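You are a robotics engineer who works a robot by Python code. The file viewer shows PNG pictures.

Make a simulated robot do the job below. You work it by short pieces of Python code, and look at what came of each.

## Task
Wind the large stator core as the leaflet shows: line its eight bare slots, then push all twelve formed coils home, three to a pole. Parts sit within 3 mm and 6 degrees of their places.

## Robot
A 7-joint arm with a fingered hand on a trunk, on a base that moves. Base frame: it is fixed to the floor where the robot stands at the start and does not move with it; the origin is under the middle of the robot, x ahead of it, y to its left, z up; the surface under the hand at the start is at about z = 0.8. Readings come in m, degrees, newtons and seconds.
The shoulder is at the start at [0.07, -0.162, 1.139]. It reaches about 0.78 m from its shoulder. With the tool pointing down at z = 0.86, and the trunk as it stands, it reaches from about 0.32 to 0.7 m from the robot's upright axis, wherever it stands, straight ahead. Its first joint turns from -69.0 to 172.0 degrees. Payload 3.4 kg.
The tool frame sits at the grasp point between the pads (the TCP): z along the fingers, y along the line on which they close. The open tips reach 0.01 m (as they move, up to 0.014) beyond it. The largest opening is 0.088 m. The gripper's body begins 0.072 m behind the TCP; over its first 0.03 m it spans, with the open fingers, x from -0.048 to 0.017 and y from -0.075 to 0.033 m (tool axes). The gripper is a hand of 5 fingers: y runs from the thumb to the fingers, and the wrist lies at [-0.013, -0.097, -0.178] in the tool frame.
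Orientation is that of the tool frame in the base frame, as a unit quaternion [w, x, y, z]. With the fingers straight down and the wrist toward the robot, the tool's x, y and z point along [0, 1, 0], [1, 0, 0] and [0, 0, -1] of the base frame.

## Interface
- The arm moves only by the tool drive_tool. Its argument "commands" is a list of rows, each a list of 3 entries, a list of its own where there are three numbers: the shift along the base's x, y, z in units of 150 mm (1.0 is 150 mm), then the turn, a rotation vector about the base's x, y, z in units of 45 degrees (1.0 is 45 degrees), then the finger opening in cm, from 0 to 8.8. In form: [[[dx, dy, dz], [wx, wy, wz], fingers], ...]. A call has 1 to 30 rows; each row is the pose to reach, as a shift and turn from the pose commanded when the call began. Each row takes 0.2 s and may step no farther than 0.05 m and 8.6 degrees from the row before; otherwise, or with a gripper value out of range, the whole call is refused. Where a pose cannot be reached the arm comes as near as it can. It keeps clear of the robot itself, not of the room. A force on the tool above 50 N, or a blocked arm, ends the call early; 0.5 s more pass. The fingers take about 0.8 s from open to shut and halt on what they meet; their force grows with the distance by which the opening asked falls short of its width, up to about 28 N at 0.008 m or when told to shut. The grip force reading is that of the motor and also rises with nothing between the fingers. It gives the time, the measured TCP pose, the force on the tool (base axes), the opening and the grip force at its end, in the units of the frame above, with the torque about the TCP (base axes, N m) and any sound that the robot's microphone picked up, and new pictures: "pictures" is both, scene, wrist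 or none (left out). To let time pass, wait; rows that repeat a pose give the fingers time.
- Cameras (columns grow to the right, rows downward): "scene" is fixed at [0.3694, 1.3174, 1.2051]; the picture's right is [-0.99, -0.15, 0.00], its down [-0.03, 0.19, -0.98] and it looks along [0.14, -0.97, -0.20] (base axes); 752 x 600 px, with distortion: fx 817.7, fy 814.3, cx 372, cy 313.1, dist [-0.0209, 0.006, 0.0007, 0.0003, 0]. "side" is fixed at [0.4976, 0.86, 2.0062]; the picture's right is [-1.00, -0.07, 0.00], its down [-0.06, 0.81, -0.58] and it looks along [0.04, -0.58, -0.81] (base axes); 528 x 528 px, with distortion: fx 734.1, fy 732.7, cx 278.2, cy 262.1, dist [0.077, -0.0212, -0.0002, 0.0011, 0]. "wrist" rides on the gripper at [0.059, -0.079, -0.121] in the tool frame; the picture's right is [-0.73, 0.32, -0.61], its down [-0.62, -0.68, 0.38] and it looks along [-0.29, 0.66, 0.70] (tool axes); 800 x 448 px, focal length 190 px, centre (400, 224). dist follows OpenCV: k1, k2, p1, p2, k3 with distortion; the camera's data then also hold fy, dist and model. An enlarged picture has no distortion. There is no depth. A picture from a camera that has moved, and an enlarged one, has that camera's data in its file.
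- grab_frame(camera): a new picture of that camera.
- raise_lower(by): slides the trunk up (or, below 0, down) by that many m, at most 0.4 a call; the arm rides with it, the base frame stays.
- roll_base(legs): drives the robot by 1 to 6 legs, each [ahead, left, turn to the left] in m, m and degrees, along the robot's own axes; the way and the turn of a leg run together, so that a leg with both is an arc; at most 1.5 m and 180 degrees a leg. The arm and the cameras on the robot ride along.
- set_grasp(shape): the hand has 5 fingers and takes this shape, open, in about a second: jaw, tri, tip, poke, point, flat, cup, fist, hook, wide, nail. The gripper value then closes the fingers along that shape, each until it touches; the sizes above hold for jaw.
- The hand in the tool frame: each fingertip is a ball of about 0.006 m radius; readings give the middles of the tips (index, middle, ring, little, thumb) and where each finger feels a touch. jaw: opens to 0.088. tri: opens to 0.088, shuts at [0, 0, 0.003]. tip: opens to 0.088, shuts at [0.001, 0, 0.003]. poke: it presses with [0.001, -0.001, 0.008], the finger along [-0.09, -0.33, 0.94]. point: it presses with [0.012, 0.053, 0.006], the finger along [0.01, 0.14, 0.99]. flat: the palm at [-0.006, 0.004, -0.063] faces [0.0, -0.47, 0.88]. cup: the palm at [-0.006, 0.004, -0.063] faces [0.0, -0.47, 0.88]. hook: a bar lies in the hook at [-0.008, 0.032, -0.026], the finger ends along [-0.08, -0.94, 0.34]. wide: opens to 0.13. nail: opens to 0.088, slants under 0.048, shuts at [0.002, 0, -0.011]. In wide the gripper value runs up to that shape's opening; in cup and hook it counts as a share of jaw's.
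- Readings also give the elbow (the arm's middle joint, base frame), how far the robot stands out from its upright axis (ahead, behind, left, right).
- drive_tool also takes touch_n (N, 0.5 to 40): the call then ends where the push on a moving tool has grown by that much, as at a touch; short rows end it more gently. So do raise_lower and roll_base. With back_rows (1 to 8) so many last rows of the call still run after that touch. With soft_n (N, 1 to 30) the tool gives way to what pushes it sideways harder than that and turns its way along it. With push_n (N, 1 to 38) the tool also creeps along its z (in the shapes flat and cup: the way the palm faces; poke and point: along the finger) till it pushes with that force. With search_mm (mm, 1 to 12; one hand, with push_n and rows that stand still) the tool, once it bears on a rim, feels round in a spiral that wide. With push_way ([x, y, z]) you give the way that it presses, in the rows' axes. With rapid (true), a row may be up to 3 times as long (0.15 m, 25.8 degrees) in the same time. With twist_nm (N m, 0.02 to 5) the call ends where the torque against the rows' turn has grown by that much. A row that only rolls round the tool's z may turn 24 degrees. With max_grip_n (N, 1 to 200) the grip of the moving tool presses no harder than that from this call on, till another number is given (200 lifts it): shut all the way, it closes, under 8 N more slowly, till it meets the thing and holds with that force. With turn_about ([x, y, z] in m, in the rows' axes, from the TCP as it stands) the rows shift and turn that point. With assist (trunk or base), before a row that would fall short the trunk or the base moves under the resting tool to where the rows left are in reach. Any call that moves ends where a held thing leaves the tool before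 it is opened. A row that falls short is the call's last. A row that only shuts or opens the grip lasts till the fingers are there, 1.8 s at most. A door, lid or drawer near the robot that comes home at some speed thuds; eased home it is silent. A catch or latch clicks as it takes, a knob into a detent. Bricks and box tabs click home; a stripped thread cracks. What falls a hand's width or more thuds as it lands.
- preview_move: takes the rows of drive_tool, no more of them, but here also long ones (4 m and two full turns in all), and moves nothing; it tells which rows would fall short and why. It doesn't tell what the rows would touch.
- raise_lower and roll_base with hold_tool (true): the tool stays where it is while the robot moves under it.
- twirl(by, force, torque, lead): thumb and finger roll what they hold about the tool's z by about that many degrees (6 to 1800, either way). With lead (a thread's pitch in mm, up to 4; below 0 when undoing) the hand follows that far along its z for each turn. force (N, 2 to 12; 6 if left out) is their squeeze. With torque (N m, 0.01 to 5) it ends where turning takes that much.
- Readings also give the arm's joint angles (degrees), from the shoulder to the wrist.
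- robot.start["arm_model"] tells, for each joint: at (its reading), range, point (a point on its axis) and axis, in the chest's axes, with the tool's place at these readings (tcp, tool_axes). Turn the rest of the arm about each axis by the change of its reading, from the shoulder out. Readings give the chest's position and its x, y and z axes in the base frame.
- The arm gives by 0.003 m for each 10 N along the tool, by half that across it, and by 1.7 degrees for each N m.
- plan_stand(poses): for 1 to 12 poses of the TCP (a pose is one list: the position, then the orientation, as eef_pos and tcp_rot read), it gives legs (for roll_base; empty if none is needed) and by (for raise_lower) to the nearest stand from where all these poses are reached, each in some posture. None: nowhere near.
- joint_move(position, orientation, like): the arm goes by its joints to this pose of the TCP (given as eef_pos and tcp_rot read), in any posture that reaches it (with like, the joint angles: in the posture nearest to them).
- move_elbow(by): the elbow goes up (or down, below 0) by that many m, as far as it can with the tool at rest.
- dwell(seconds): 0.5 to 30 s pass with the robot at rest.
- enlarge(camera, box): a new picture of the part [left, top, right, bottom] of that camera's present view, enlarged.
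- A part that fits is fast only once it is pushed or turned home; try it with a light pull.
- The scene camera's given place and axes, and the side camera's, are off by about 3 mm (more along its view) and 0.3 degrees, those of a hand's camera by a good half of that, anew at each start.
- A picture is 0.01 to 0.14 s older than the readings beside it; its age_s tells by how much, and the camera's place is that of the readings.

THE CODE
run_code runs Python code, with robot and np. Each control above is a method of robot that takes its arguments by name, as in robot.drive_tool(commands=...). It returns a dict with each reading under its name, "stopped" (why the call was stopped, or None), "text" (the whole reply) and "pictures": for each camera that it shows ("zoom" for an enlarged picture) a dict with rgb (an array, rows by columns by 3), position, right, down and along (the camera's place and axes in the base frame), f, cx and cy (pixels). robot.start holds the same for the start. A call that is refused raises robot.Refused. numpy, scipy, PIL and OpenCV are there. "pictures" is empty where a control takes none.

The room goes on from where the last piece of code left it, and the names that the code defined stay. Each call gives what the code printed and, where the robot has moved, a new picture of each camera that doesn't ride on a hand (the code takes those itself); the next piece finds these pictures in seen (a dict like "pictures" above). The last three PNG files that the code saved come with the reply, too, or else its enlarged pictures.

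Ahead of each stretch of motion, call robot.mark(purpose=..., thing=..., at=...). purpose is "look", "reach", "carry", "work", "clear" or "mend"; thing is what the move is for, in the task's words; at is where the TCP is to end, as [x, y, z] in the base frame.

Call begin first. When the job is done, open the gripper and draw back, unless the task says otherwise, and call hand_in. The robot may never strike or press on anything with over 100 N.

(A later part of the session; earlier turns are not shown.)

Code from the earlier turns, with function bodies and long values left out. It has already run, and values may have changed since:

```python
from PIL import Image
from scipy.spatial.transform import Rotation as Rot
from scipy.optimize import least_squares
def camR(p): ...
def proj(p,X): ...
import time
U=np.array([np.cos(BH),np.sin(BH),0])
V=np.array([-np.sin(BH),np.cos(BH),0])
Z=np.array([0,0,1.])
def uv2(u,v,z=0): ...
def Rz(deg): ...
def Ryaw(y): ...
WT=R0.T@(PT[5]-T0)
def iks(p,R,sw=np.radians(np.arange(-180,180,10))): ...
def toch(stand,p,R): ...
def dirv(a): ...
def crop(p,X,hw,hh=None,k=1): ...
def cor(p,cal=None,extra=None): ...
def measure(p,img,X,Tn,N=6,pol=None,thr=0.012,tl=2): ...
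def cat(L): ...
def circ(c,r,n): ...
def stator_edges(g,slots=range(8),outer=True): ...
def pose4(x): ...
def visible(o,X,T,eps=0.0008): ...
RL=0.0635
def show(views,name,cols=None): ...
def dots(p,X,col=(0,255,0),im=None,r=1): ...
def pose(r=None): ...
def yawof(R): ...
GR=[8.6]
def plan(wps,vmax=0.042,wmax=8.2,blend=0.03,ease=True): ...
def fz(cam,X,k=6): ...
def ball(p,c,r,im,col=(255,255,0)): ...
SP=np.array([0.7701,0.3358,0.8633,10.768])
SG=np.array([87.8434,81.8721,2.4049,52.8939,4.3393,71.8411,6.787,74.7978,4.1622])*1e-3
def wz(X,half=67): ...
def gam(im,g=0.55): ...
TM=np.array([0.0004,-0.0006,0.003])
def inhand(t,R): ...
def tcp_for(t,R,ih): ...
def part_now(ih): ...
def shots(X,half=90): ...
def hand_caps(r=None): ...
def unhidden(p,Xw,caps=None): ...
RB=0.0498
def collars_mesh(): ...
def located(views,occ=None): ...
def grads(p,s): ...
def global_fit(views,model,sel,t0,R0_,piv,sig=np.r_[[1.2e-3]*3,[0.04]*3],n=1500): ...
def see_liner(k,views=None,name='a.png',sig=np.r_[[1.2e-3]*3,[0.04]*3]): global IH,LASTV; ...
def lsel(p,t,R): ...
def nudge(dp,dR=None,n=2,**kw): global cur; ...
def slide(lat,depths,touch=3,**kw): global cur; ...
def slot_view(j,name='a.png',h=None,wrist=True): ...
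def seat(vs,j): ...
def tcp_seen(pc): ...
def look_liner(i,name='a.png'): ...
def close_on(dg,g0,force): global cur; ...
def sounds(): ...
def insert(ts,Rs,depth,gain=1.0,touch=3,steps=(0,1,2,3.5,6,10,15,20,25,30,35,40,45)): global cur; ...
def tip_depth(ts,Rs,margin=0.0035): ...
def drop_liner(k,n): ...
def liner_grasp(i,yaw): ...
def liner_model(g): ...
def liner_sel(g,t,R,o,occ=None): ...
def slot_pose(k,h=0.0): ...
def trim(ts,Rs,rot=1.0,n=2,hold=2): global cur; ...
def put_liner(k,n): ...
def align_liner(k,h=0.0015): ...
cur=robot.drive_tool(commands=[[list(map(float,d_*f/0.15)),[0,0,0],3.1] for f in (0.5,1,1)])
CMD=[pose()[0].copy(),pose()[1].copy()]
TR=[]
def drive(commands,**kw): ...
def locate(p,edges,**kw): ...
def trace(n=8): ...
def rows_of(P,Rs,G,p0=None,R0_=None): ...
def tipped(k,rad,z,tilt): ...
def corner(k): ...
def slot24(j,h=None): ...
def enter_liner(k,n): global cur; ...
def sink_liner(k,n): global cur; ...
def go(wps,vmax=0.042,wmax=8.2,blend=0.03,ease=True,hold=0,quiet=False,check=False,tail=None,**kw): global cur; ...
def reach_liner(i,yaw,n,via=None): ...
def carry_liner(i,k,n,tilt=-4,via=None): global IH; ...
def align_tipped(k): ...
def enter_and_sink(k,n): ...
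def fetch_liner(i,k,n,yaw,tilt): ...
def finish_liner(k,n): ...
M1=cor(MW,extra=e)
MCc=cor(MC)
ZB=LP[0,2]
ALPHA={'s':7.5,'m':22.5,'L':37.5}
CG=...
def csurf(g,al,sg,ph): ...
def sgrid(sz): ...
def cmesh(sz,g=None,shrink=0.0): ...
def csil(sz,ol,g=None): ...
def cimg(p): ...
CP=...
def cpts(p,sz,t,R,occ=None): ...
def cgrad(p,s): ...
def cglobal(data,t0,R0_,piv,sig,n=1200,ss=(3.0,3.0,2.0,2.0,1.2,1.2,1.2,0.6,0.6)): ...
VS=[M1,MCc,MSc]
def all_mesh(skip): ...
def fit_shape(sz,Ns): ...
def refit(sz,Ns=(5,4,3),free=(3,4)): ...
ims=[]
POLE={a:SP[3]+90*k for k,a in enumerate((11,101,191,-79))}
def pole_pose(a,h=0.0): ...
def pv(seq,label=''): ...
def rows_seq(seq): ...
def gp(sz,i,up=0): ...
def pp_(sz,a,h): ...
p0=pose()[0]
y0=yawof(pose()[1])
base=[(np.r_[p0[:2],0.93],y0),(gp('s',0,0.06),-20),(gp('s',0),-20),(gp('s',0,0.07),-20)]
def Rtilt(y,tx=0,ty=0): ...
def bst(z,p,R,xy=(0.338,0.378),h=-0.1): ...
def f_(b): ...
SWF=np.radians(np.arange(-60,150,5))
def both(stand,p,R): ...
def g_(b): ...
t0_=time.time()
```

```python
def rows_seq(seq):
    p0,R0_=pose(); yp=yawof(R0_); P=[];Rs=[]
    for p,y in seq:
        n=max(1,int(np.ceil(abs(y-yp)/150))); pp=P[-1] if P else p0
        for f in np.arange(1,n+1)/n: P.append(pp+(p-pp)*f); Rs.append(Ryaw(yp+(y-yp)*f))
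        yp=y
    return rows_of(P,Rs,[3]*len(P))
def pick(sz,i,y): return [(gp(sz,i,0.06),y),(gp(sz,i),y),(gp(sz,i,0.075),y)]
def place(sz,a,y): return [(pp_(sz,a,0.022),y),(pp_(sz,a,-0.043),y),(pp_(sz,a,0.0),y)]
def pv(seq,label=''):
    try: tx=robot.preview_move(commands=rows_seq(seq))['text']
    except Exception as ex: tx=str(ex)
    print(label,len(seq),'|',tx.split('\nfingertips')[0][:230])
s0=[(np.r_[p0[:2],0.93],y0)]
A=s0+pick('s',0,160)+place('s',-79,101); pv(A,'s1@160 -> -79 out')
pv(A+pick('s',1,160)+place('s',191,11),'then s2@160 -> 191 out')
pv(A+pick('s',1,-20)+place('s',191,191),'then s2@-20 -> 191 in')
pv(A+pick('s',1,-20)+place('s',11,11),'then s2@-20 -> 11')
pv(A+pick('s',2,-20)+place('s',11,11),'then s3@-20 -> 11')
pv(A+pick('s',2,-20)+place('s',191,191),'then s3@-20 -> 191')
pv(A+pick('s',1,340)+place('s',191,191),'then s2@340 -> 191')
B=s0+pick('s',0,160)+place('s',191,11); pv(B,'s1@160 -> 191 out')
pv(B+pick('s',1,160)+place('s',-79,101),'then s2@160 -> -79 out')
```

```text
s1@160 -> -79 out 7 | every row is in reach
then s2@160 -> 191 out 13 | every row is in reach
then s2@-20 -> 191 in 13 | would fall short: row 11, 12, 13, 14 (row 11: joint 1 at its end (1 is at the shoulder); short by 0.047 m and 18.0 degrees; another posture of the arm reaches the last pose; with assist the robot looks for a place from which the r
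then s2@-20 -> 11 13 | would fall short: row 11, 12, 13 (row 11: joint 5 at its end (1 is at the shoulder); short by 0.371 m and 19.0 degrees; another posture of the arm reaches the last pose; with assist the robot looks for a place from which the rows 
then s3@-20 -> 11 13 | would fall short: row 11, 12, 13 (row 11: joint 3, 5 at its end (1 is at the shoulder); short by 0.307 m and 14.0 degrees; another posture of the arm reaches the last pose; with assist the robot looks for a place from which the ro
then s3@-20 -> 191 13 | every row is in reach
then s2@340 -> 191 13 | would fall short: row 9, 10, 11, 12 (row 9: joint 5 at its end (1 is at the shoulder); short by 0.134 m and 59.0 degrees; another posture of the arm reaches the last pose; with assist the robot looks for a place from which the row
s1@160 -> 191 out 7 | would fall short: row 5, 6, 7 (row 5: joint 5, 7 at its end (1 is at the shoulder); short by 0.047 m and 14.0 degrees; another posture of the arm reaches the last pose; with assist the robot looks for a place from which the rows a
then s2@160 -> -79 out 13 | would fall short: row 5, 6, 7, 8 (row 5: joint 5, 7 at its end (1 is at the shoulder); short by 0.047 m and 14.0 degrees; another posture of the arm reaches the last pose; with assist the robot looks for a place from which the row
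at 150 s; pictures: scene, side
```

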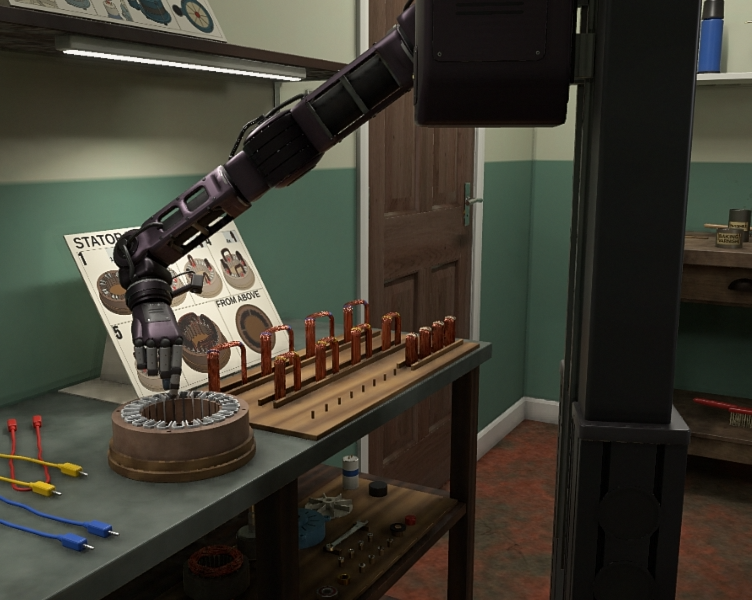

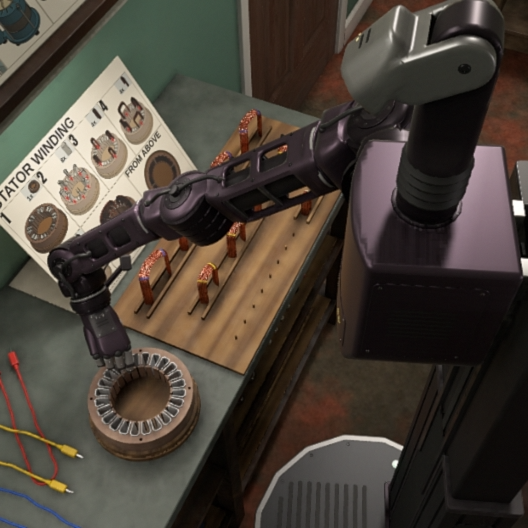

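```python
GONE=set(); PLACED={}
def on_board(): return [(sz,i) for sz in CP for i in range(4) if (sz,i) not in GONE]
def coil_grasp(sz,i,yaw,dz=-0.0005):
    t,R=pose4(CP[sz][i]); Rg=Ryaw(yaw); return t+(CG[sz][3]*1e-3+dz)*Z-Rg@TM,Rg
def look_coil(sz,i,name='a.png'):
    t0,_=pose4(CP[sz][i]); p=wz(t0+CG[sz][3]*0.7e-3*Z,135); p['caps']=hand_caps(); pc=cor(p); L=[]
    near=[(s,j) for s,j in on_board() if np.linalg.norm(CP[s][j][:2]-t0[:2])<0.17]
    for s,j in near:
        t,R=pose4(CP[s][j]); occ=[cmesh(a)@pose4(CP[a][b])[1].T+CP[a][b][:3] for a,b in near if (a,b)!=(s,j)]
        S_,P_,Xl,Tl=cpts(pc,s,t,R,np.vstack(occ) if occ else None); Xw=Xl@R.T+t; uv=proj(pc,Xw)
        ok=unhidden(pc,Xw)&(Xl[:,2]>0.008)&(uv[:,0]>5)&(uv[:,0]<795)&(uv[:,1]>5)&(uv[:,1]<443); L.append((Xw[ok],(Tl@R.T)[ok]))
    Xw,Tw=cat(L); _,_,x,s_,n_=cglobal([(pc,Xw,Tw)],np.zeros(3),np.eye(3),t0,np.r_[[1.5e-3]*3,[1e-5]*3],n=500); e=np.r_[-camR(pc)@x[:3],0,0,0]
    for N in (3,2.5,2):
        m,n,ok=measure(cor(p,extra=e),cimg(p),Xw,Tw,N,pol=-1,thr=0.02)
        def res(y):
            r=((proj(cor(p,extra=y),Xw[ok])-m[ok])*n[ok]).sum(1); return np.r_[0.6*np.sign(r)*0.7*np.sqrt(np.log1p((r/0.7)**2)),y/np.r_[[1.2e-3]*3,[1.5e-3]*3]]
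        s=least_squares(res,e,x_scale=1e-3); e=s.x
    pc=cor(p,extra=e); ps,Rs=tcp_seen(pc); TR[-1][4]=ps
    print(' wrist',(e*1e3).round(2),'inliers',int((abs(s.fun[:-6])<0.5).sum()),'of',len(Xw),'seen-read',((ps-pose()[0])*1e3).round(1))
    im=dots(pc,Xw,im=gam(pc['rgb'],0.7)); tp=np.array(cur['fingertips'])[[0,4]]@Rs.T+ps
    for c in tp: ball(pc,c,0.006,im)
    c0=t0+CG[sz][3]*1e-3*Z; q=crop(cor(fz('scene',c0)),c0,110,112,2); t,R=pose4(CP[sz][i]); im2=dots(q,cpts(q,sz,t,R)[2]@R.T+t,im=gam(q['rgb'],0.7))
    for c in tp: ball(q,c,0.006,im2)
    Image.fromarray(np.hstack([im,im2])).save(name); return ps,Rs
def vias(pa,ya,pb,yb,g):
    n=int(np.ceil(abs(yb-ya)/120)); return [(pa+(pb-pa)*f,Ryaw(ya+(yb-ya)*f),g) for f in np.arange(1,n)/n]
YAW=[y0]
def reach_coil(sz,i,yaw,label,zt=0.93):
    pg,Rg=coil_grasp(sz,i,yaw); p0,R0_=pose(); zt=max(zt,p0[2]+0.02)
    robot.mark(purpose='reach',thing=label,at=list(map(float,pg)))
    a,b=np.r_[p0[:2],zt],np.r_[pg[:2],zt]
    go([(a,R0_,3.4)]+vias(a,YAW[0],b,yaw,3.5)+[(b,Rg,3.6),(pg+0.018*Z,Rg,3.6)],tail=(pg,Rg,3.3,3),blend=0.02,check=True,hold=1); time.sleep(0.6); YAW[0]=yaw
    ps,Rs=look_coil(sz,i); print('to go (tool axes)',(Rg.T@(pg-ps)*1e3).round(2),cur['joint angles']); return pg-ps
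dg=reach_coil('s',0,159.75,'small coil 1'); trace(2)
```

```text
rows 20 stop None err mm [-0.7 -2.1  0.1] deg [ 0.07 -0.09  0.14] F [0.0, 0.2, 0.1] w 0.0341 ff 0.0 t 154.1
 wrist [ 1.28 -1.74  0.84 -0.65 -0.26  0.06] inliers 111 of 150 seen-read [-2.1  0.8  0.9]
to go (tool axes) [-2.19 -2.13  1.  ] [41.1, 68.7, -106.9, 56.1, -64.0, 66.4, -4.1]
149.8 1 read-cmd [-0.   0.3 -0. ] seen-cmd [-2.2 -0.1  0.8] [55.5, 8.5, -94.6, 13.9, -52.8, 77.8, 48.5]
154.1 20 read-cmd [-0.7 -1.9  0.1] seen-cmd [-2.8 -1.   1. ] [41.1, 68.7, -106.9, 56.1, -64.0, 66.4, -4.1]
at 154 s; pictures: scene, side, a.png
```

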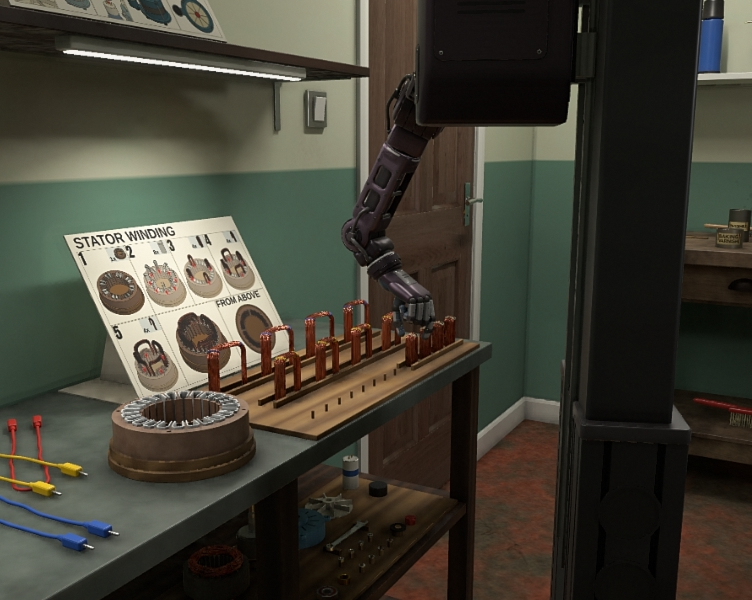

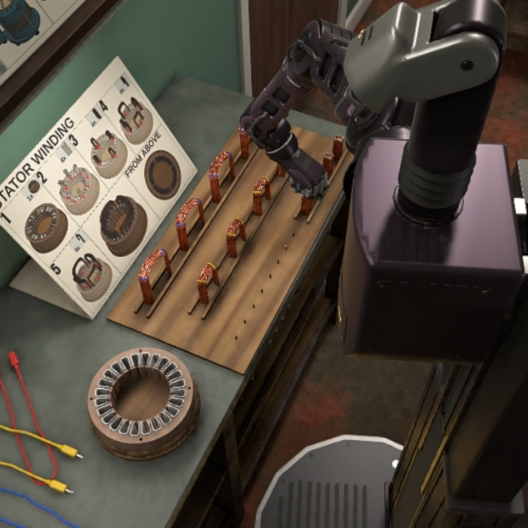

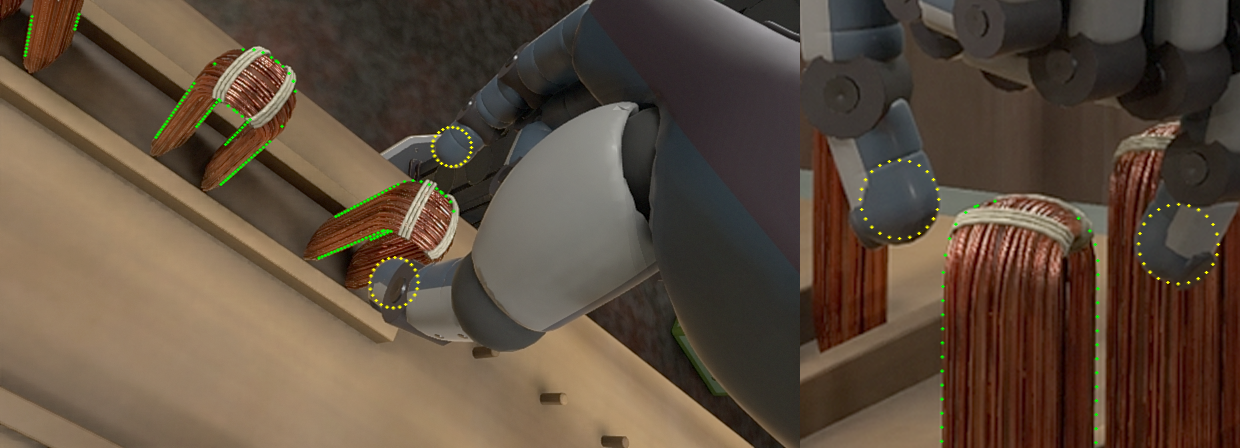

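```python
def OFF():
    v=[t[4]-t[1] for t in TR[-12:] if t[4] is not None][-5:]; return np.median(v,0)
def close_on(dg,g0,force):
    global cur
    d=list(map(float,dg/0.15)); cur=robot.drive_tool(commands=[[d,[0,0,0],g0],[d,[0,0,0],0]],max_grip_n=force); GR[0]=0
    print('grip w',cur['gripper_width'],'ff',cur['finger_force'],'F',cur['wrist_force'],np.array(cur['fingertips'])[[0,4]].tolist(),cur.get('touch'))
close_on(dg,2.6,14); time.sleep(0.4)
ps,Rs=look_coil('s',0); print(OFF())
```

```text
grip w 0.0141 ff 14.4 F [-0.9, -0.3, 0.2] [[0.0035, 0.01, 0.0031], [0.0001, -0.0139, 0.0013]] [[0.0029, 0.0068, 0.0034], None, None, None, [-0.0005, -0.0098, 0.0021]]
 wrist [ 0.76 -1.87  0.46 -0.14 -0.45 -0.14] inliers 80 of 151 seen-read [-1.9  0.2  0.9]
[-0.0025 -0.0001  0.001 ]
at 156 s; pictures: scene, side, a.png
```

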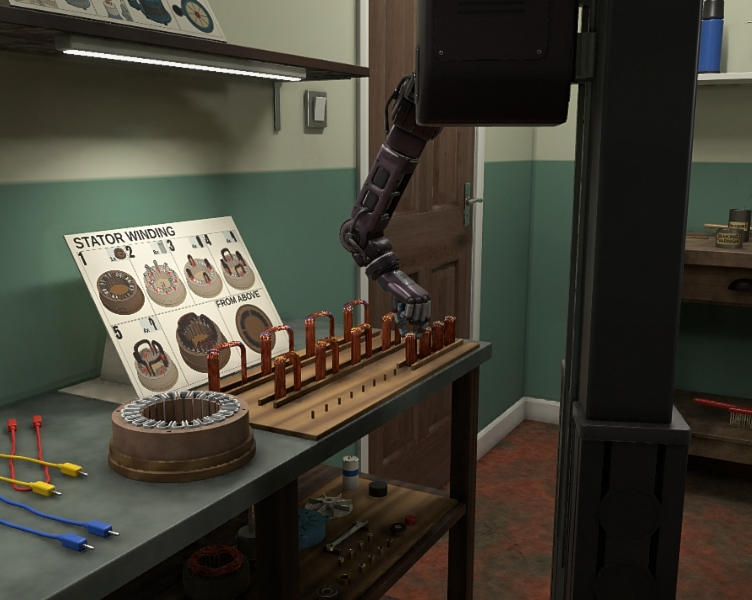

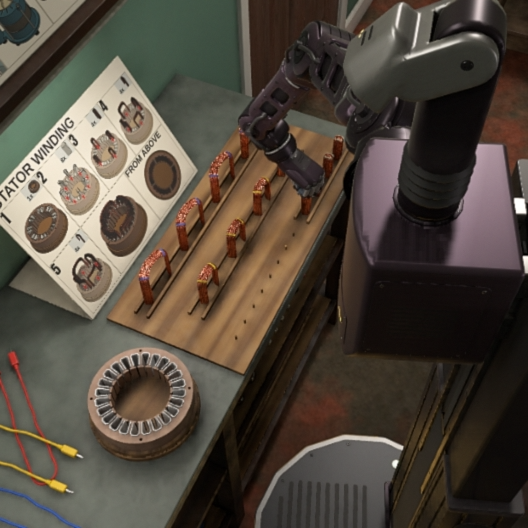

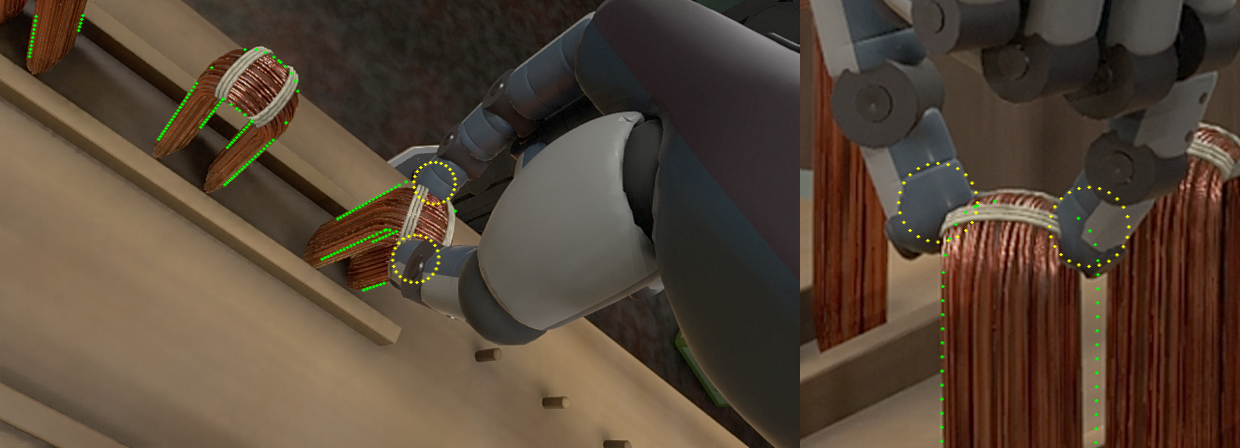

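```python
def world_occ(skip=None):
    M=[cmesh(s)@R.T+t for (s,a),(t,R) in PLACED.items() if (s,a)!=skip]
    return np.vstack(M) if M else None
def cdata(p,sz,t,R,zmin,occ):
    S_,P_,Xl,Tl=cpts(p,sz,t,R,occ); Xw=Xl@R.T+t; uv=proj(p,Xw); H,W=p['rgb'].shape[:2]
    ok=unhidden(p,Xw)&(Xw[:,2]>zmin)&(uv[:,0]>4)&(uv[:,0]<W-4)&(uv[:,1]>4)&(uv[:,1]<H-4)
    bd={'s':(0.2,1.6),'m':(1.0,1.55),'L':(1.0,1.55)}[sz]; ok&=~((abs(S_)>bd[0])&(abs(S_)<bd[1]))
    return Xl[ok],Tl[ok]
def fit_coil(vs,sz,t,R,sig,zmin=0,occ=None,rounds=2):
    piv=np.array([0,0,CG[sz][3]*1e-3]); t0,R0_=t,R
    for k in range(rounds):
        t,R,x,s_,n_=cglobal([(p,*cdata(p,sz,t,R,zmin,occ)) for p in vs],t,R,piv,sig*(1 if k==0 else 0.4),n=1200 if k==0 else 600)
    c=t+R@piv; x=np.zeros(6); tb,Rb=t,R
    def P(x): Rd=Rot.from_rotvec(x[3:]).as_matrix(); return c+x[:3]+Rd@(tb-c),Rd@Rb
    for N in (3,2.5,2):
        t,R=P(x); obs=[]
        for p in vs:
            Xl,Tl=cdata(p,sz,t,R,zmin,occ)
            if len(Xl)<3: continue
            m,n,ok=measure(p,cimg(p),Xl@R.T+t,Tl@R.T,N,pol=-1,thr=0.02); obs.append((p,Xl,m,n,ok))
        def res(y,raw=False):
            t,R=P(y); r=[((proj(p,Xl@R.T+t)-m)*n).sum(1)[ok] for p,Xl,m,n,ok in obs]
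            if raw: return r
            r=np.concatenate(r); return np.r_[np.sign(r)*0.8*np.sqrt(np.log1p((r/0.8)**2)),y/sig]
        s=least_squares(res,x,x_scale=np.r_[[1e-3]*3,[0.03]*3]); x=s.x
    t,R=P(x); sd_=np.sqrt(np.diag(np.linalg.inv(s.jac.T@s.jac)))
    print(' fit',[(o[0]['cam'],int((abs(r)<1.2).sum()),len(o[1])) for o,r in zip(obs,res(x,True))],'crown moved',((t+R@piv-t0-R0_@piv)*1e3).round(1),np.degrees(Rot.from_matrix(R@R0_.T).as_rotvec()).round(1),'sd',(sd_[:3]*1e3).round(2),np.degrees(sd_[3:]).round(2))
    return t,R
def coil_overlay(vs,sz,t,R,zmin,occ,name='a.png'):
    ims=[]
    for p in vs:
        c=t+R@np.array([-0.003,0,CG[sz][3]*0.5e-3]); c[2]=max(c[2],SP[2]+0.008); px=p['f']/((c-p['position'])@p['along']); hw=int({'s':0.037,'m':0.045,'L':0.056}[sz]*px)
        q=crop(p,c,hw,hw,210/hw); im=gam(q['rgb'],0.7)
        if 'E' in p: dots(q,p['E'],(0,255,255),im)
        ims.append(dots(q,cdata(p,sz,t,R,zmin,occ)[0]@R.T+t,im=im))
    show(ims,name)
t,R=pose4(CP['s'][0]); c=t+0.03*Z; views=shots(c,100)
for p in views: p['caps']=hand_caps()
ps,Rs=TR[-1][4],pose()[1]; vs=[cor(views[0],extra=np.r_[camR(views[0])@(ps-pose()[0]),0,0,0]),cor(views[1]),cor(views[2])]
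t,R=fit_coil(vs,'s',t,R,np.r_[[1.5e-3]*3,0.04,0.04,0.12],zmin=ZB+0.01); coil_overlay(vs,'s',t,R,ZB+0.01,None)
IH=(Rs.T@(t-ps),Rs.T@R); print(IH)
```

```text
fit [('wrist', 33, 35), ('scene', 36, 37), ('side', 30, 36)] crown moved [ 2.1 -1.  -0.9] [-0.4  1.4 13.5] sd [0.12 0.26 0.74] [0.52 0.23 0.3 ]
(array([ 0.0015, -0.0013,  0.0614]), array([[-0.2308, -0.9729, -0.017 ],
       [-0.9728,  0.2311, -0.0179],
       [ 0.0213,  0.0124, -0.9997]]))
at 156 s; pictures: a.png
```

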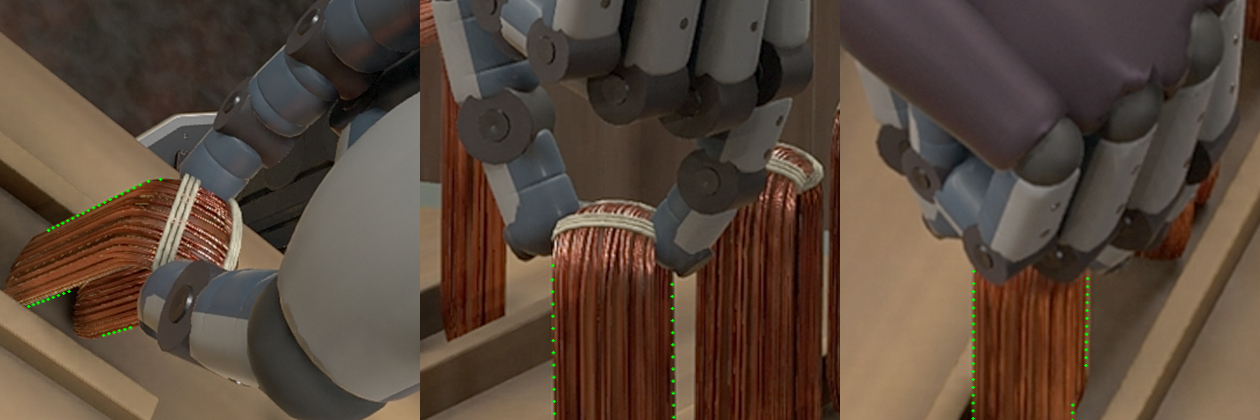

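```python
def go(wps,vmax=0.042,wmax=8.2,blend=0.03,ease=True,hold=0,quiet=False,check=False,tail=None,true=False,**kw):
    """tail: (pos,R,opening,n) a slow straight ending. true: start from the TCP as last seen rather than as read"""
    global cur
    keep=cur['eef_pos']
    if true: cur['eef_pos']=list(CMD[0]+OFF())
    try:
        P,Rs,G=plan(wps,vmax,wmax,blend,ease)
        if tail is not None:
            a,Ra,ga=P[-1],Rs[-1],G[-1]; b,Rb,gb,n=tail; w=np.arange(n,0,-1.)**0.8; rv=Rot.from_matrix(Rb@Ra.T).as_rotvec()
            for f in np.cumsum(w)/w.sum(): P.append(a+f*(b-a)); Rs.append(Rot.from_rotvec(f*rv).as_matrix()@Ra); G.append(ga+f*(gb-ga))
        P+=P[-1:]*hold; Rs+=Rs[-1:]*hold; G+=G[-1:]*hold
        p0,R0_=pose()
        if check:
            k=np.unique(np.linspace(0,len(P)-1,min(len(P),30)).round().astype(int))
            tx=robot.preview_move(commands=rows_of([P[i] for i in k],[Rs[i] for i in k],[G[i] for i in k]))['text']
            if not tx.startswith('every row'): raise RuntimeError(tx)
    finally: cur['eef_pos']=keep
    cuts=[0,len(P)] if len(P)<=30 else [0,max(len(P)-30,min(30,len(P)-(tail[3] if tail else 0)-hold-2)),len(P)]
    for i,j in zip(cuts[:-1],cuts[1:]):
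        cur=robot.drive_tool(commands=rows_of(P[i:j],Rs[i:j],G[i:j],p0,R0_),**kw); p0,R0_=P[j-1],Rs[j-1]
        if cur['stopped']: break
    GR[0]=G[-1]; p,R=pose()
    if not quiet: print('rows',len(P),'stop',cur['stopped'],'err mm',((p-P[-1])*1000).round(1),'deg',np.degrees(Rot.from_matrix(R@Rs[-1].T).as_rotvec()).round(2),'F',cur['wrist_force'],'w',cur['gripper_width'],'ff',cur['finger_force'],'t',cur['time_s'])
    return cur
def st_feats(p,occ=None):
    pc=cor(p); o=pc['position']; t,R=pose4(SP); a,b=stator_edges(SG,[]); ang=np.array([15*j+s for j in range(24) for s in (-4,-1.5,1.5,4)],float)
    a=np.vstack([a,RB*np.array([dirv(x) for x in ang]),circ([0,0,0],SG[0],72)[0]@Rz(2.5).T]); b=np.vstack([b,np.array([dirv(x+90) for x in ang]),circ([0,0,0],1,72)[1]@Rz(2.5).T]); a=a@R.T+t; b=b@R.T
    M=collars_mesh(); W_=world_occ()
    for m in (occ,W_):
        if m is not None: M=np.vstack([M,m])
    uv=proj(pc,a); H,W=p['rgb'].shape[:2]; ok=(uv[:,0]>0)&(uv[:,0]<W)&(uv[:,1]>0)&(uv[:,1]<H); a,b=a[ok],b[ok]
    ok=visible(o,a,M)&unhidden(pc,a); return a[ok],b[ok]
def leg_report(sz,a,t,R):
    ts,Rs=pole_pose(a); o=[]
    for s in (-1,1):
        al=s*ALPHA[sz]; l=np.r_[RL*dirv(al)[:2]-[RL,0],0]; o.append(Rz(al).T@Rs.T@(t+R@l-ts-Rs@l)*1e3)
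    w=np.degrees(Rot.from_matrix(Rs.T@R).as_rotvec()); print(' legs (radial,across,z) mm',np.round(o,2).tolist(),'| about radial %.2f, across %.2f, turn %.2f'%tuple(w)); return np.array(o),w
def see_coil(sz,a,sig,name='a.png',views=None):
    global IH,LASTV
    t,R=part_now(IH); c=t+R@np.array([-0.004,0,CG[sz][3]*0.4e-3]); c[2]=max(c[2],SP[2]+0.005)
    views=views or shots(c,{'s':110,'m':135,'L':165}[sz]); LASTV=views; vs=located(views,cmesh(sz,shrink=-1.5)@R.T+t)
    occ=collars_mesh(); W_=world_occ((sz,a)); occ=occ if W_ is None else np.vstack([occ,W_]); zmin=SP[2]+0.0035
    t,R=fit_coil(vs,sz,t,R,sig,zmin,occ); IH=inhand(t,R); coil_overlay(vs,sz,t,R,zmin,occ,name); return leg_report(sz,a,t,R)
def carry_coil(sz,i,a,yaw,label,h=0.011,**kw):
    ph,Rh=tcp_for(*pole_pose(a,h),IH); p0,R0_=pose(); up=ph[2]-h+{'s':0.031,'m':0.040,'L':0.050}[sz]
    robot.mark(purpose='carry',thing=label,at=list(map(float,ph)))
    dv=(ph-p0)*[1,1,0]; dv/=np.linalg.norm(dv); A_,B_=np.r_[p0[:2],up]+0.005*dv,np.r_[ph[:2],up]
    go([(p0+0.04*Z,R0_,0),(A_,R0_,0)]+vias(A_,YAW[0],B_,yaw,0)+[(B_,Rh,0),(ph+0.01*Z,Rh,0)],tail=(ph,Rh,0,3),vmax=0.036,blend=0.015,check=True,hold=1,true=True,**kw); time.sleep(0.6)
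    GONE.add((sz,i)); YAW[0]=yaw; print(cur['joint angles'],np.array(cur['fingertips'])[[0,1,4]].tolist())
Rb=Rz(5); IH=(IH[0],Rb@IH[1]); print(np.degrees(np.arctan2(IH[1][0,0],-IH[1][1,0])))
carry_coil('s',0,-79,101,'small coil 1',max_grip_n=9)
o,w=see_coil('s',-79,np.r_[[1.5e-3]*3,0.05,0.05,0.12])
```

```text
-8.347035869324486
rows 21 stop None err mm [ 0.8 -0.4  0.3] deg [ 0.17  0.22 -0.12] F [0.6, -0.1, -0.6] w 0.0133 ff 8.7 t 161.5
[63.6, 40.5, -102.7, 80.9, -66.7, 37.9, 106.9] [[0.0006, 0.0108, 0.0026], [-0.0074, -0.0015, -0.0489], [0.0015, -0.0146, 0.0017]]
 wrist [-0.99 -1.15  1.53 -0.53  0.47  0.19] 0.07 0.96 105 in tool [  59.1  -79.4 -121.2]
  scene [0.04 0.07] 0.13 0.85
  side [-0.03  0.05] 0.06 0.97
 fit [('wrist', 55, 86), ('scene', 70, 117), ('side', 66, 79)] crown moved [-1.4  0.7  0.1] [ -0.7  -0.2 -10.1] sd [0.07 0.12 0.08] [0.18 0.1  0.22]
 legs (radial,across,z) mm [[-1.27, -0.73, 11.35], [1.46, -1.02, 11.33]] | about radial -0.14, across -0.51, turn -10.19
at 162 s; pictures: scene, side, a.png
```

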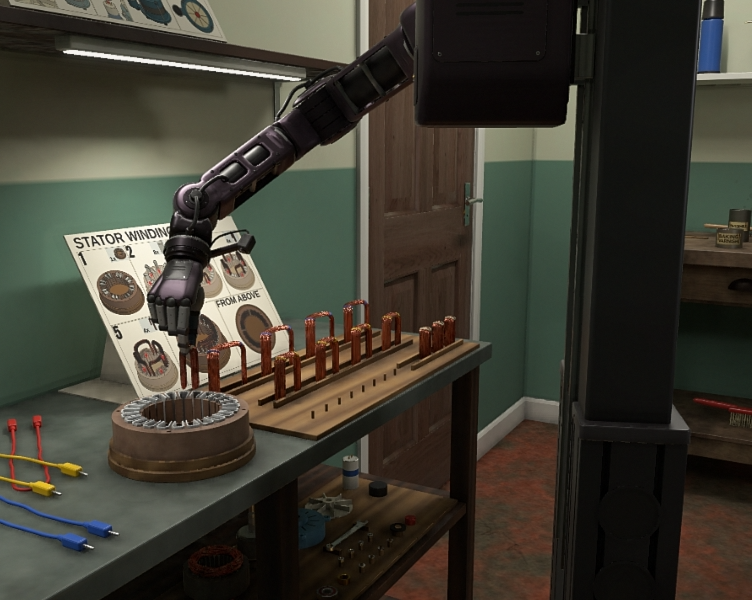

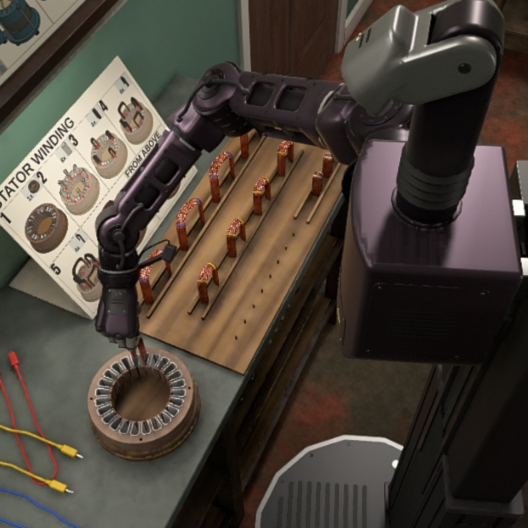

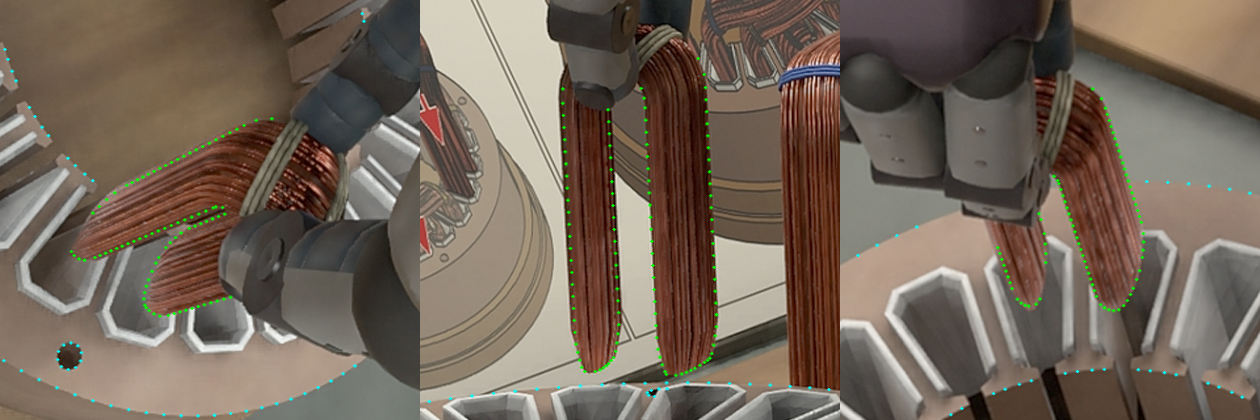

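```python
def align_coil(sz,a,h=0.0052):
    global cur
    t,R=part_now(IH); ts,Rs=pole_pose(a,h); w=Rot.from_matrix(Rs@R.T).as_rotvec(); n=max(2,int(np.ceil(np.degrees(np.linalg.norm(w))/3.5))); PP=[]
    for f in np.arange(1,n+1)/n: PP.append(tcp_for(t+(ts-t)*[f,f,0.6*f],Rot.from_rotvec(w*f).as_matrix()@R,IH))
    PP+=[tcp_for(t+(ts-t)*[1,1,f],Rs,IH) for f in (0.85,1,1)]
    cur=robot.drive_tool(commands=rows_of([x for x,y in PP],[y for x,y in PP],[0]*len(PP))); print('align F',cur['wrist_force'],cur['stopped'],cur['gripper_width'],cur['time_s'],cur['joint angles']); time.sleep(0.5)
    return see_coil(sz,a,np.r_[[1.0e-3]*3,0.015,0.015,0.03])
o,w=align_coil('s',-79); trace(3)
```

```text
align F [-0.5, -0.3, -0.2] None 0.0133 162.9 [61.9, 37.5, -99.9, 74.8, -63.3, 46.1, 94.0]
 wrist [-1.51 -0.9  -0.18 -1.53 -0.12 -0.91] 0.08 0.95 110 in tool [  59.8  -80.9 -122. ]
  scene [ 0.06 -0.02] 0.13 0.89
  side [-0.03  0.03] 0.06 0.97
 fit [('wrist', 57, 88), ('scene', 65, 115), ('side', 55, 65)] crown moved [-0.  -1.2  0.7] [-0.1  0.3  0.4] sd [0.06 0.13 0.09] [0.19 0.1  0.22]
 legs (radial,across,z) mm [[-0.27, 0.45, 4.95], [-0.19, 0.51, 4.99]] | about radial 0.15, across -0.42, turn 0.16
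156.4 2 read-cmd [-0.3 -1.6  0.8] seen-cmd [-2.2 -1.4  1.7] [41.2, 68.2, -106.8, 55.6, -64.0, 66.7, -3.9]
161.5 21 read-cmd [-1.7 -0.5  1.2] seen-cmd [-2.9  0.9 -0. ] [63.6, 40.5, -102.7, 80.9, -66.7, 37.9, 106.9]
162.9 6 read-cmd [-1.6  1.4  0.3] seen-cmd [-3.4  1.2 -0.2] [61.9, 37.5, -99.9, 74.8, -63.3, 46.1, 94.0]
at 163 s; pictures: scene, side, a.png
```

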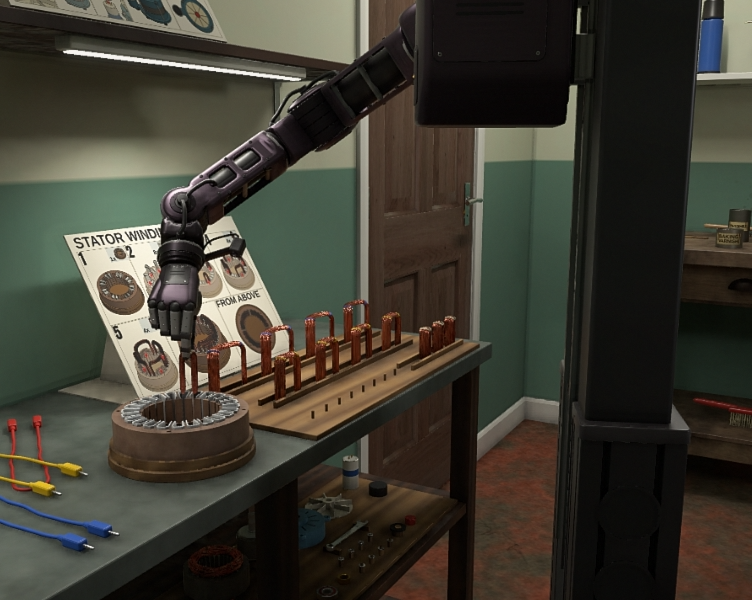

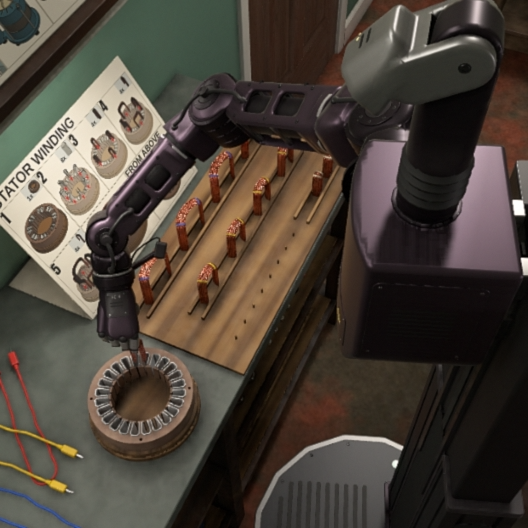

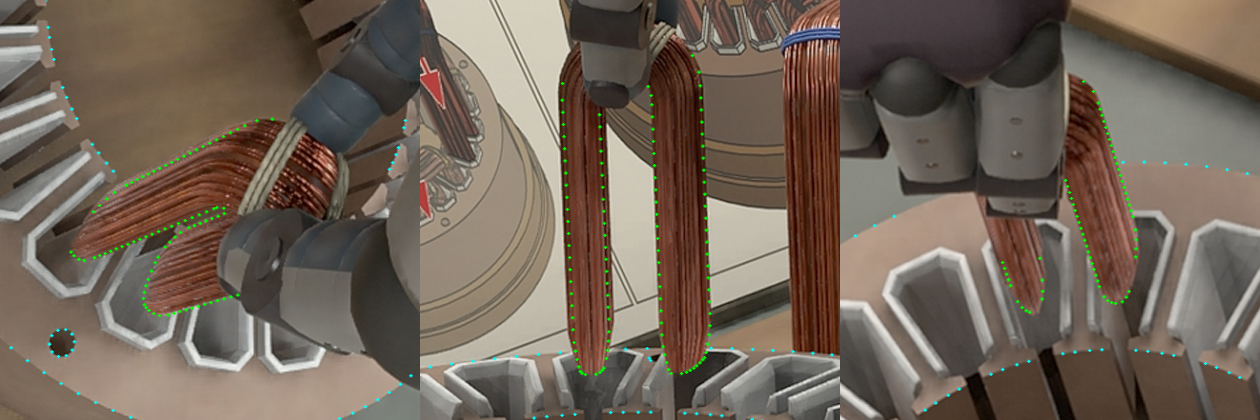

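```python
def insert_coil(sz,a,label,depths,touch):
    global cur
    ts,Rs=pole_pose(a); t,R=part_now(IH); h=(t[2]-ts[2])*1e3
    robot.mark(purpose='work',thing=label+' pushed home',at=list(map(float,tcp_for(ts-0.041*Z,Rs,IH)[0])))
    PP=[tcp_for(ts+z*1e-3*Z,Rs,IH) for z in depths if z<h-0.2]; z0=pose()[0][2]
    cur=robot.drive_tool(commands=rows_of([x for x,y in PP],[y for x,y in PP],[0]*len(PP)),touch_n=touch)
    print('insert: legs at about',round(h+(pose()[0][2]-z0)*1e3,1),'F',cur['wrist_force'],'|',cur['stopped'],'w',cur['gripper_width'],'t',cur['time_s'],sounds()); time.sleep(0.4)
insert_coil('s',-79,'small coil 1',[4.4,3,1,-2,-6,-11,-16,-21,-26,-30,-33,-35.5,-37.5,-39,-40.5,-42,-43.5],5)
print(cur['text'])
o,w=see_coil('s',-79,np.r_[[1.5e-3]*3,0.015,0.015,0.03])
```

```text
insert: legs at about -43.7 F [-0.4, 0.6, -0.1] | None w 0.0134 t 166.7 []
time_s: 166.7
eef_pos: [0.7843, 0.2743, 0.8797]
tcp_rot: [0.008, -0.108, 0.994, 0.0]
wrist_force: [-0.4, 0.6, -0.1]
wrist_torque: [0.01, -0.01, -0.01]
gripper_width: 0.0134
finger_force: 8.9
shape: tip
fingertips: [[0.0, 0.0112, 0.004], [-0.0074, -0.0015, -0.0489], [-0.0205, -0.0042, -0.0547], [-0.0317, -0.0033, -0.0601], [0.001, -0.0139, 0.003]]
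touch: [[-0.0003, 0.0084, 0.0032], -, -, -, [0.0011, -0.0101, 0.0014]]
joint angles: [55.2, 32.2, -96.9, 62.1, -59.9, 47.1, 83.8]
elbow: [0.6321, 0.0785, 1.2163]
joints allow a turn about the tool's z of: [30.0, -60.0]
trunk travel left (down, up): [-0.863, 0.077]
robot x, y, heading: [0.3416, 0.3802, 0.1]
stands out: [0.522, 0.261, 0.261, 0.37]
chest position: [0.3385, 0.379, 1.3777]
chest axes: [[1.0, 0.002, -0.0008], [-0.002, 1.0, 0.0016], [0.0008, -0.0016, 1.0]]
 wrist [-0.35 -0.85 -0.04 -0.17 -0.18 -0.65] 0.07 0.85 67 in tool [  58.9  -80.5 -122.5]
  scene [0.01 0.08] 0.11 0.91
  side [-0.01  0.04] 0.06 0.96
 fit [('wrist', 4, 6), ('scene', 7, 7), ('side', 1, 3)] crown moved [0.9 0.5 0.2] [-0.2  0.  -0. ] sd [0.17 0.22 0.47] [0.85 0.86 0.81]
 legs (radial,across,z) mm [[0.42, 0.78, -43.51], [0.54, 0.65, -43.57]] | about radial -0.20, across 0.15, turn 0.24
at 167 s; pictures: scene, side, a.png
```

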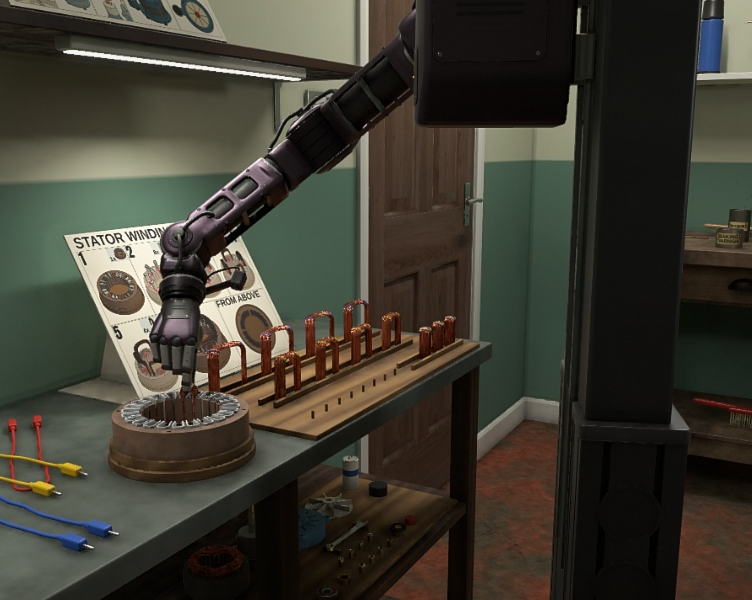

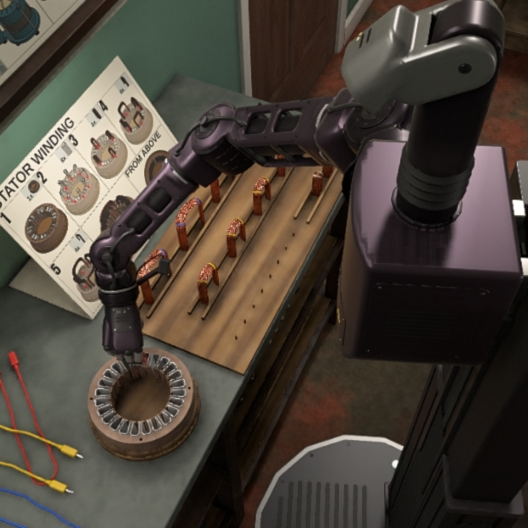

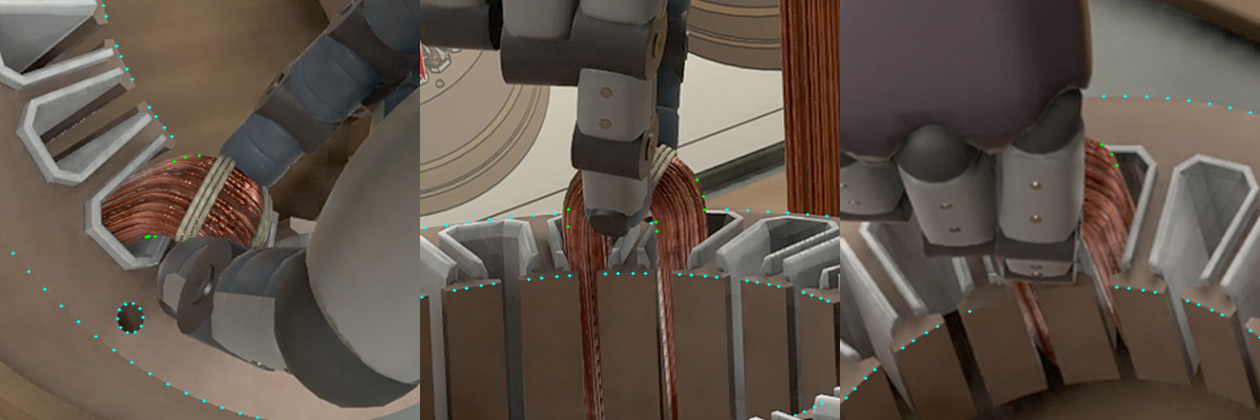

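```python
z0=pose()[0][2]
slide(np.zeros(3),np.array([1,2,3,4,5,6])*1e-3,touch=4); print(cur['text'])
time.sleep(0.3); o,w=see_coil('s',-79,np.r_[[1.5e-3]*3,0.015,0.015,0.03]); trace(3)
```

```text
slide read [ 0.7 -0.8 -5.2] F [-0.4, -0.1, 0.0] | None w 0.0139 t 168.4 []
time_s: 168.4
eef_pos: [0.785, 0.2735, 0.8745]
tcp_rot: [0.009, -0.107, 0.994, 0.0]
wrist_force: [-0.4, -0.1, 0.0]
wrist_torque: [0.0, -0.03, 0.0]
gripper_width: 0.0139
finger_force: 8.8
shape: tip
fingertips: [[0.0001, 0.0111, 0.0036], [-0.0074, -0.0015, -0.0489], [-0.0205, -0.0042, -0.0547], [-0.0317, -0.0033, -0.0601], [-0.0017, -0.0149, 0.0019]]
touch: [[-0.0005, 0.0066, 0.0032], -, -, -, [-0.0006, -0.0101, 0.0012]]
joint angles: [54.5, 31.7, -96.6, 60.8, -59.6, 47.2, 82.7]
elbow: [0.6329, 0.0831, 1.2151]
joints allow a turn about the tool's z of: [30.0, -50.0]
trunk travel left (down, up): [-0.863, 0.077]
robot x, y, heading: [0.3416, 0.3802, 0.1]
stands out: [0.521, 0.261, 0.261, 0.368]
chest position: [0.3384, 0.3791, 1.3777]
chest axes: [[1.0, 0.002, -0.0007], [-0.002, 1.0, 0.0015], [0.0007, -0.0015, 1.0]]
 wrist [-0.78 -1.85 -0.39 -0.81  0.04 -0.  ] 0.07 0.85 66 in tool [  59.9  -80.1 -122.9]
  scene [0.03 0.07] 0.11 0.93
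  side [-0.02  0.04] 0.06 0.98
Traceback (most recent call last):
  File "code86", line 4, in <module>
    time.sleep(0.3); o,w=see_coil('s',-79,np.r_[[1.5e-3]*3,0.015,0.015,0.03]); trace(3)
                         ~~~~~~~~^^^^^^^^^^^^^^^^^^^^^^^^^^^^^^^^^^^^^^^^^^^^
  File "code83", line 44, in see_coil
    t,R=fit_coil(vs,sz,t,R,sig,zmin,occ); IH=inhand(t,R); coil_overlay(vs,sz,t,R,zmin,occ,name); return leg_report(sz,a,t,R)
        ~~~~~~~~^^^^^^^^^^^^^^^^^^^^^^^^
  File "code82", line 26, in fit_coil
    s=least_squares(res,x,x_scale=np.r_[[1e-3]*3,[0.03]*3]); x=s.x
  File "code82", line 25, in res
    r=np.concatenate(r); return np.r_[np.sign(r)*0.8*np.sqrt(np.log1p((r/0.8)**2)),y/sig]
ValueError: need at least one array to concatenate
at 168 s; pictures: scene, side, 429_zoom.png, 430_zoom.png, 431_zoom.png
```

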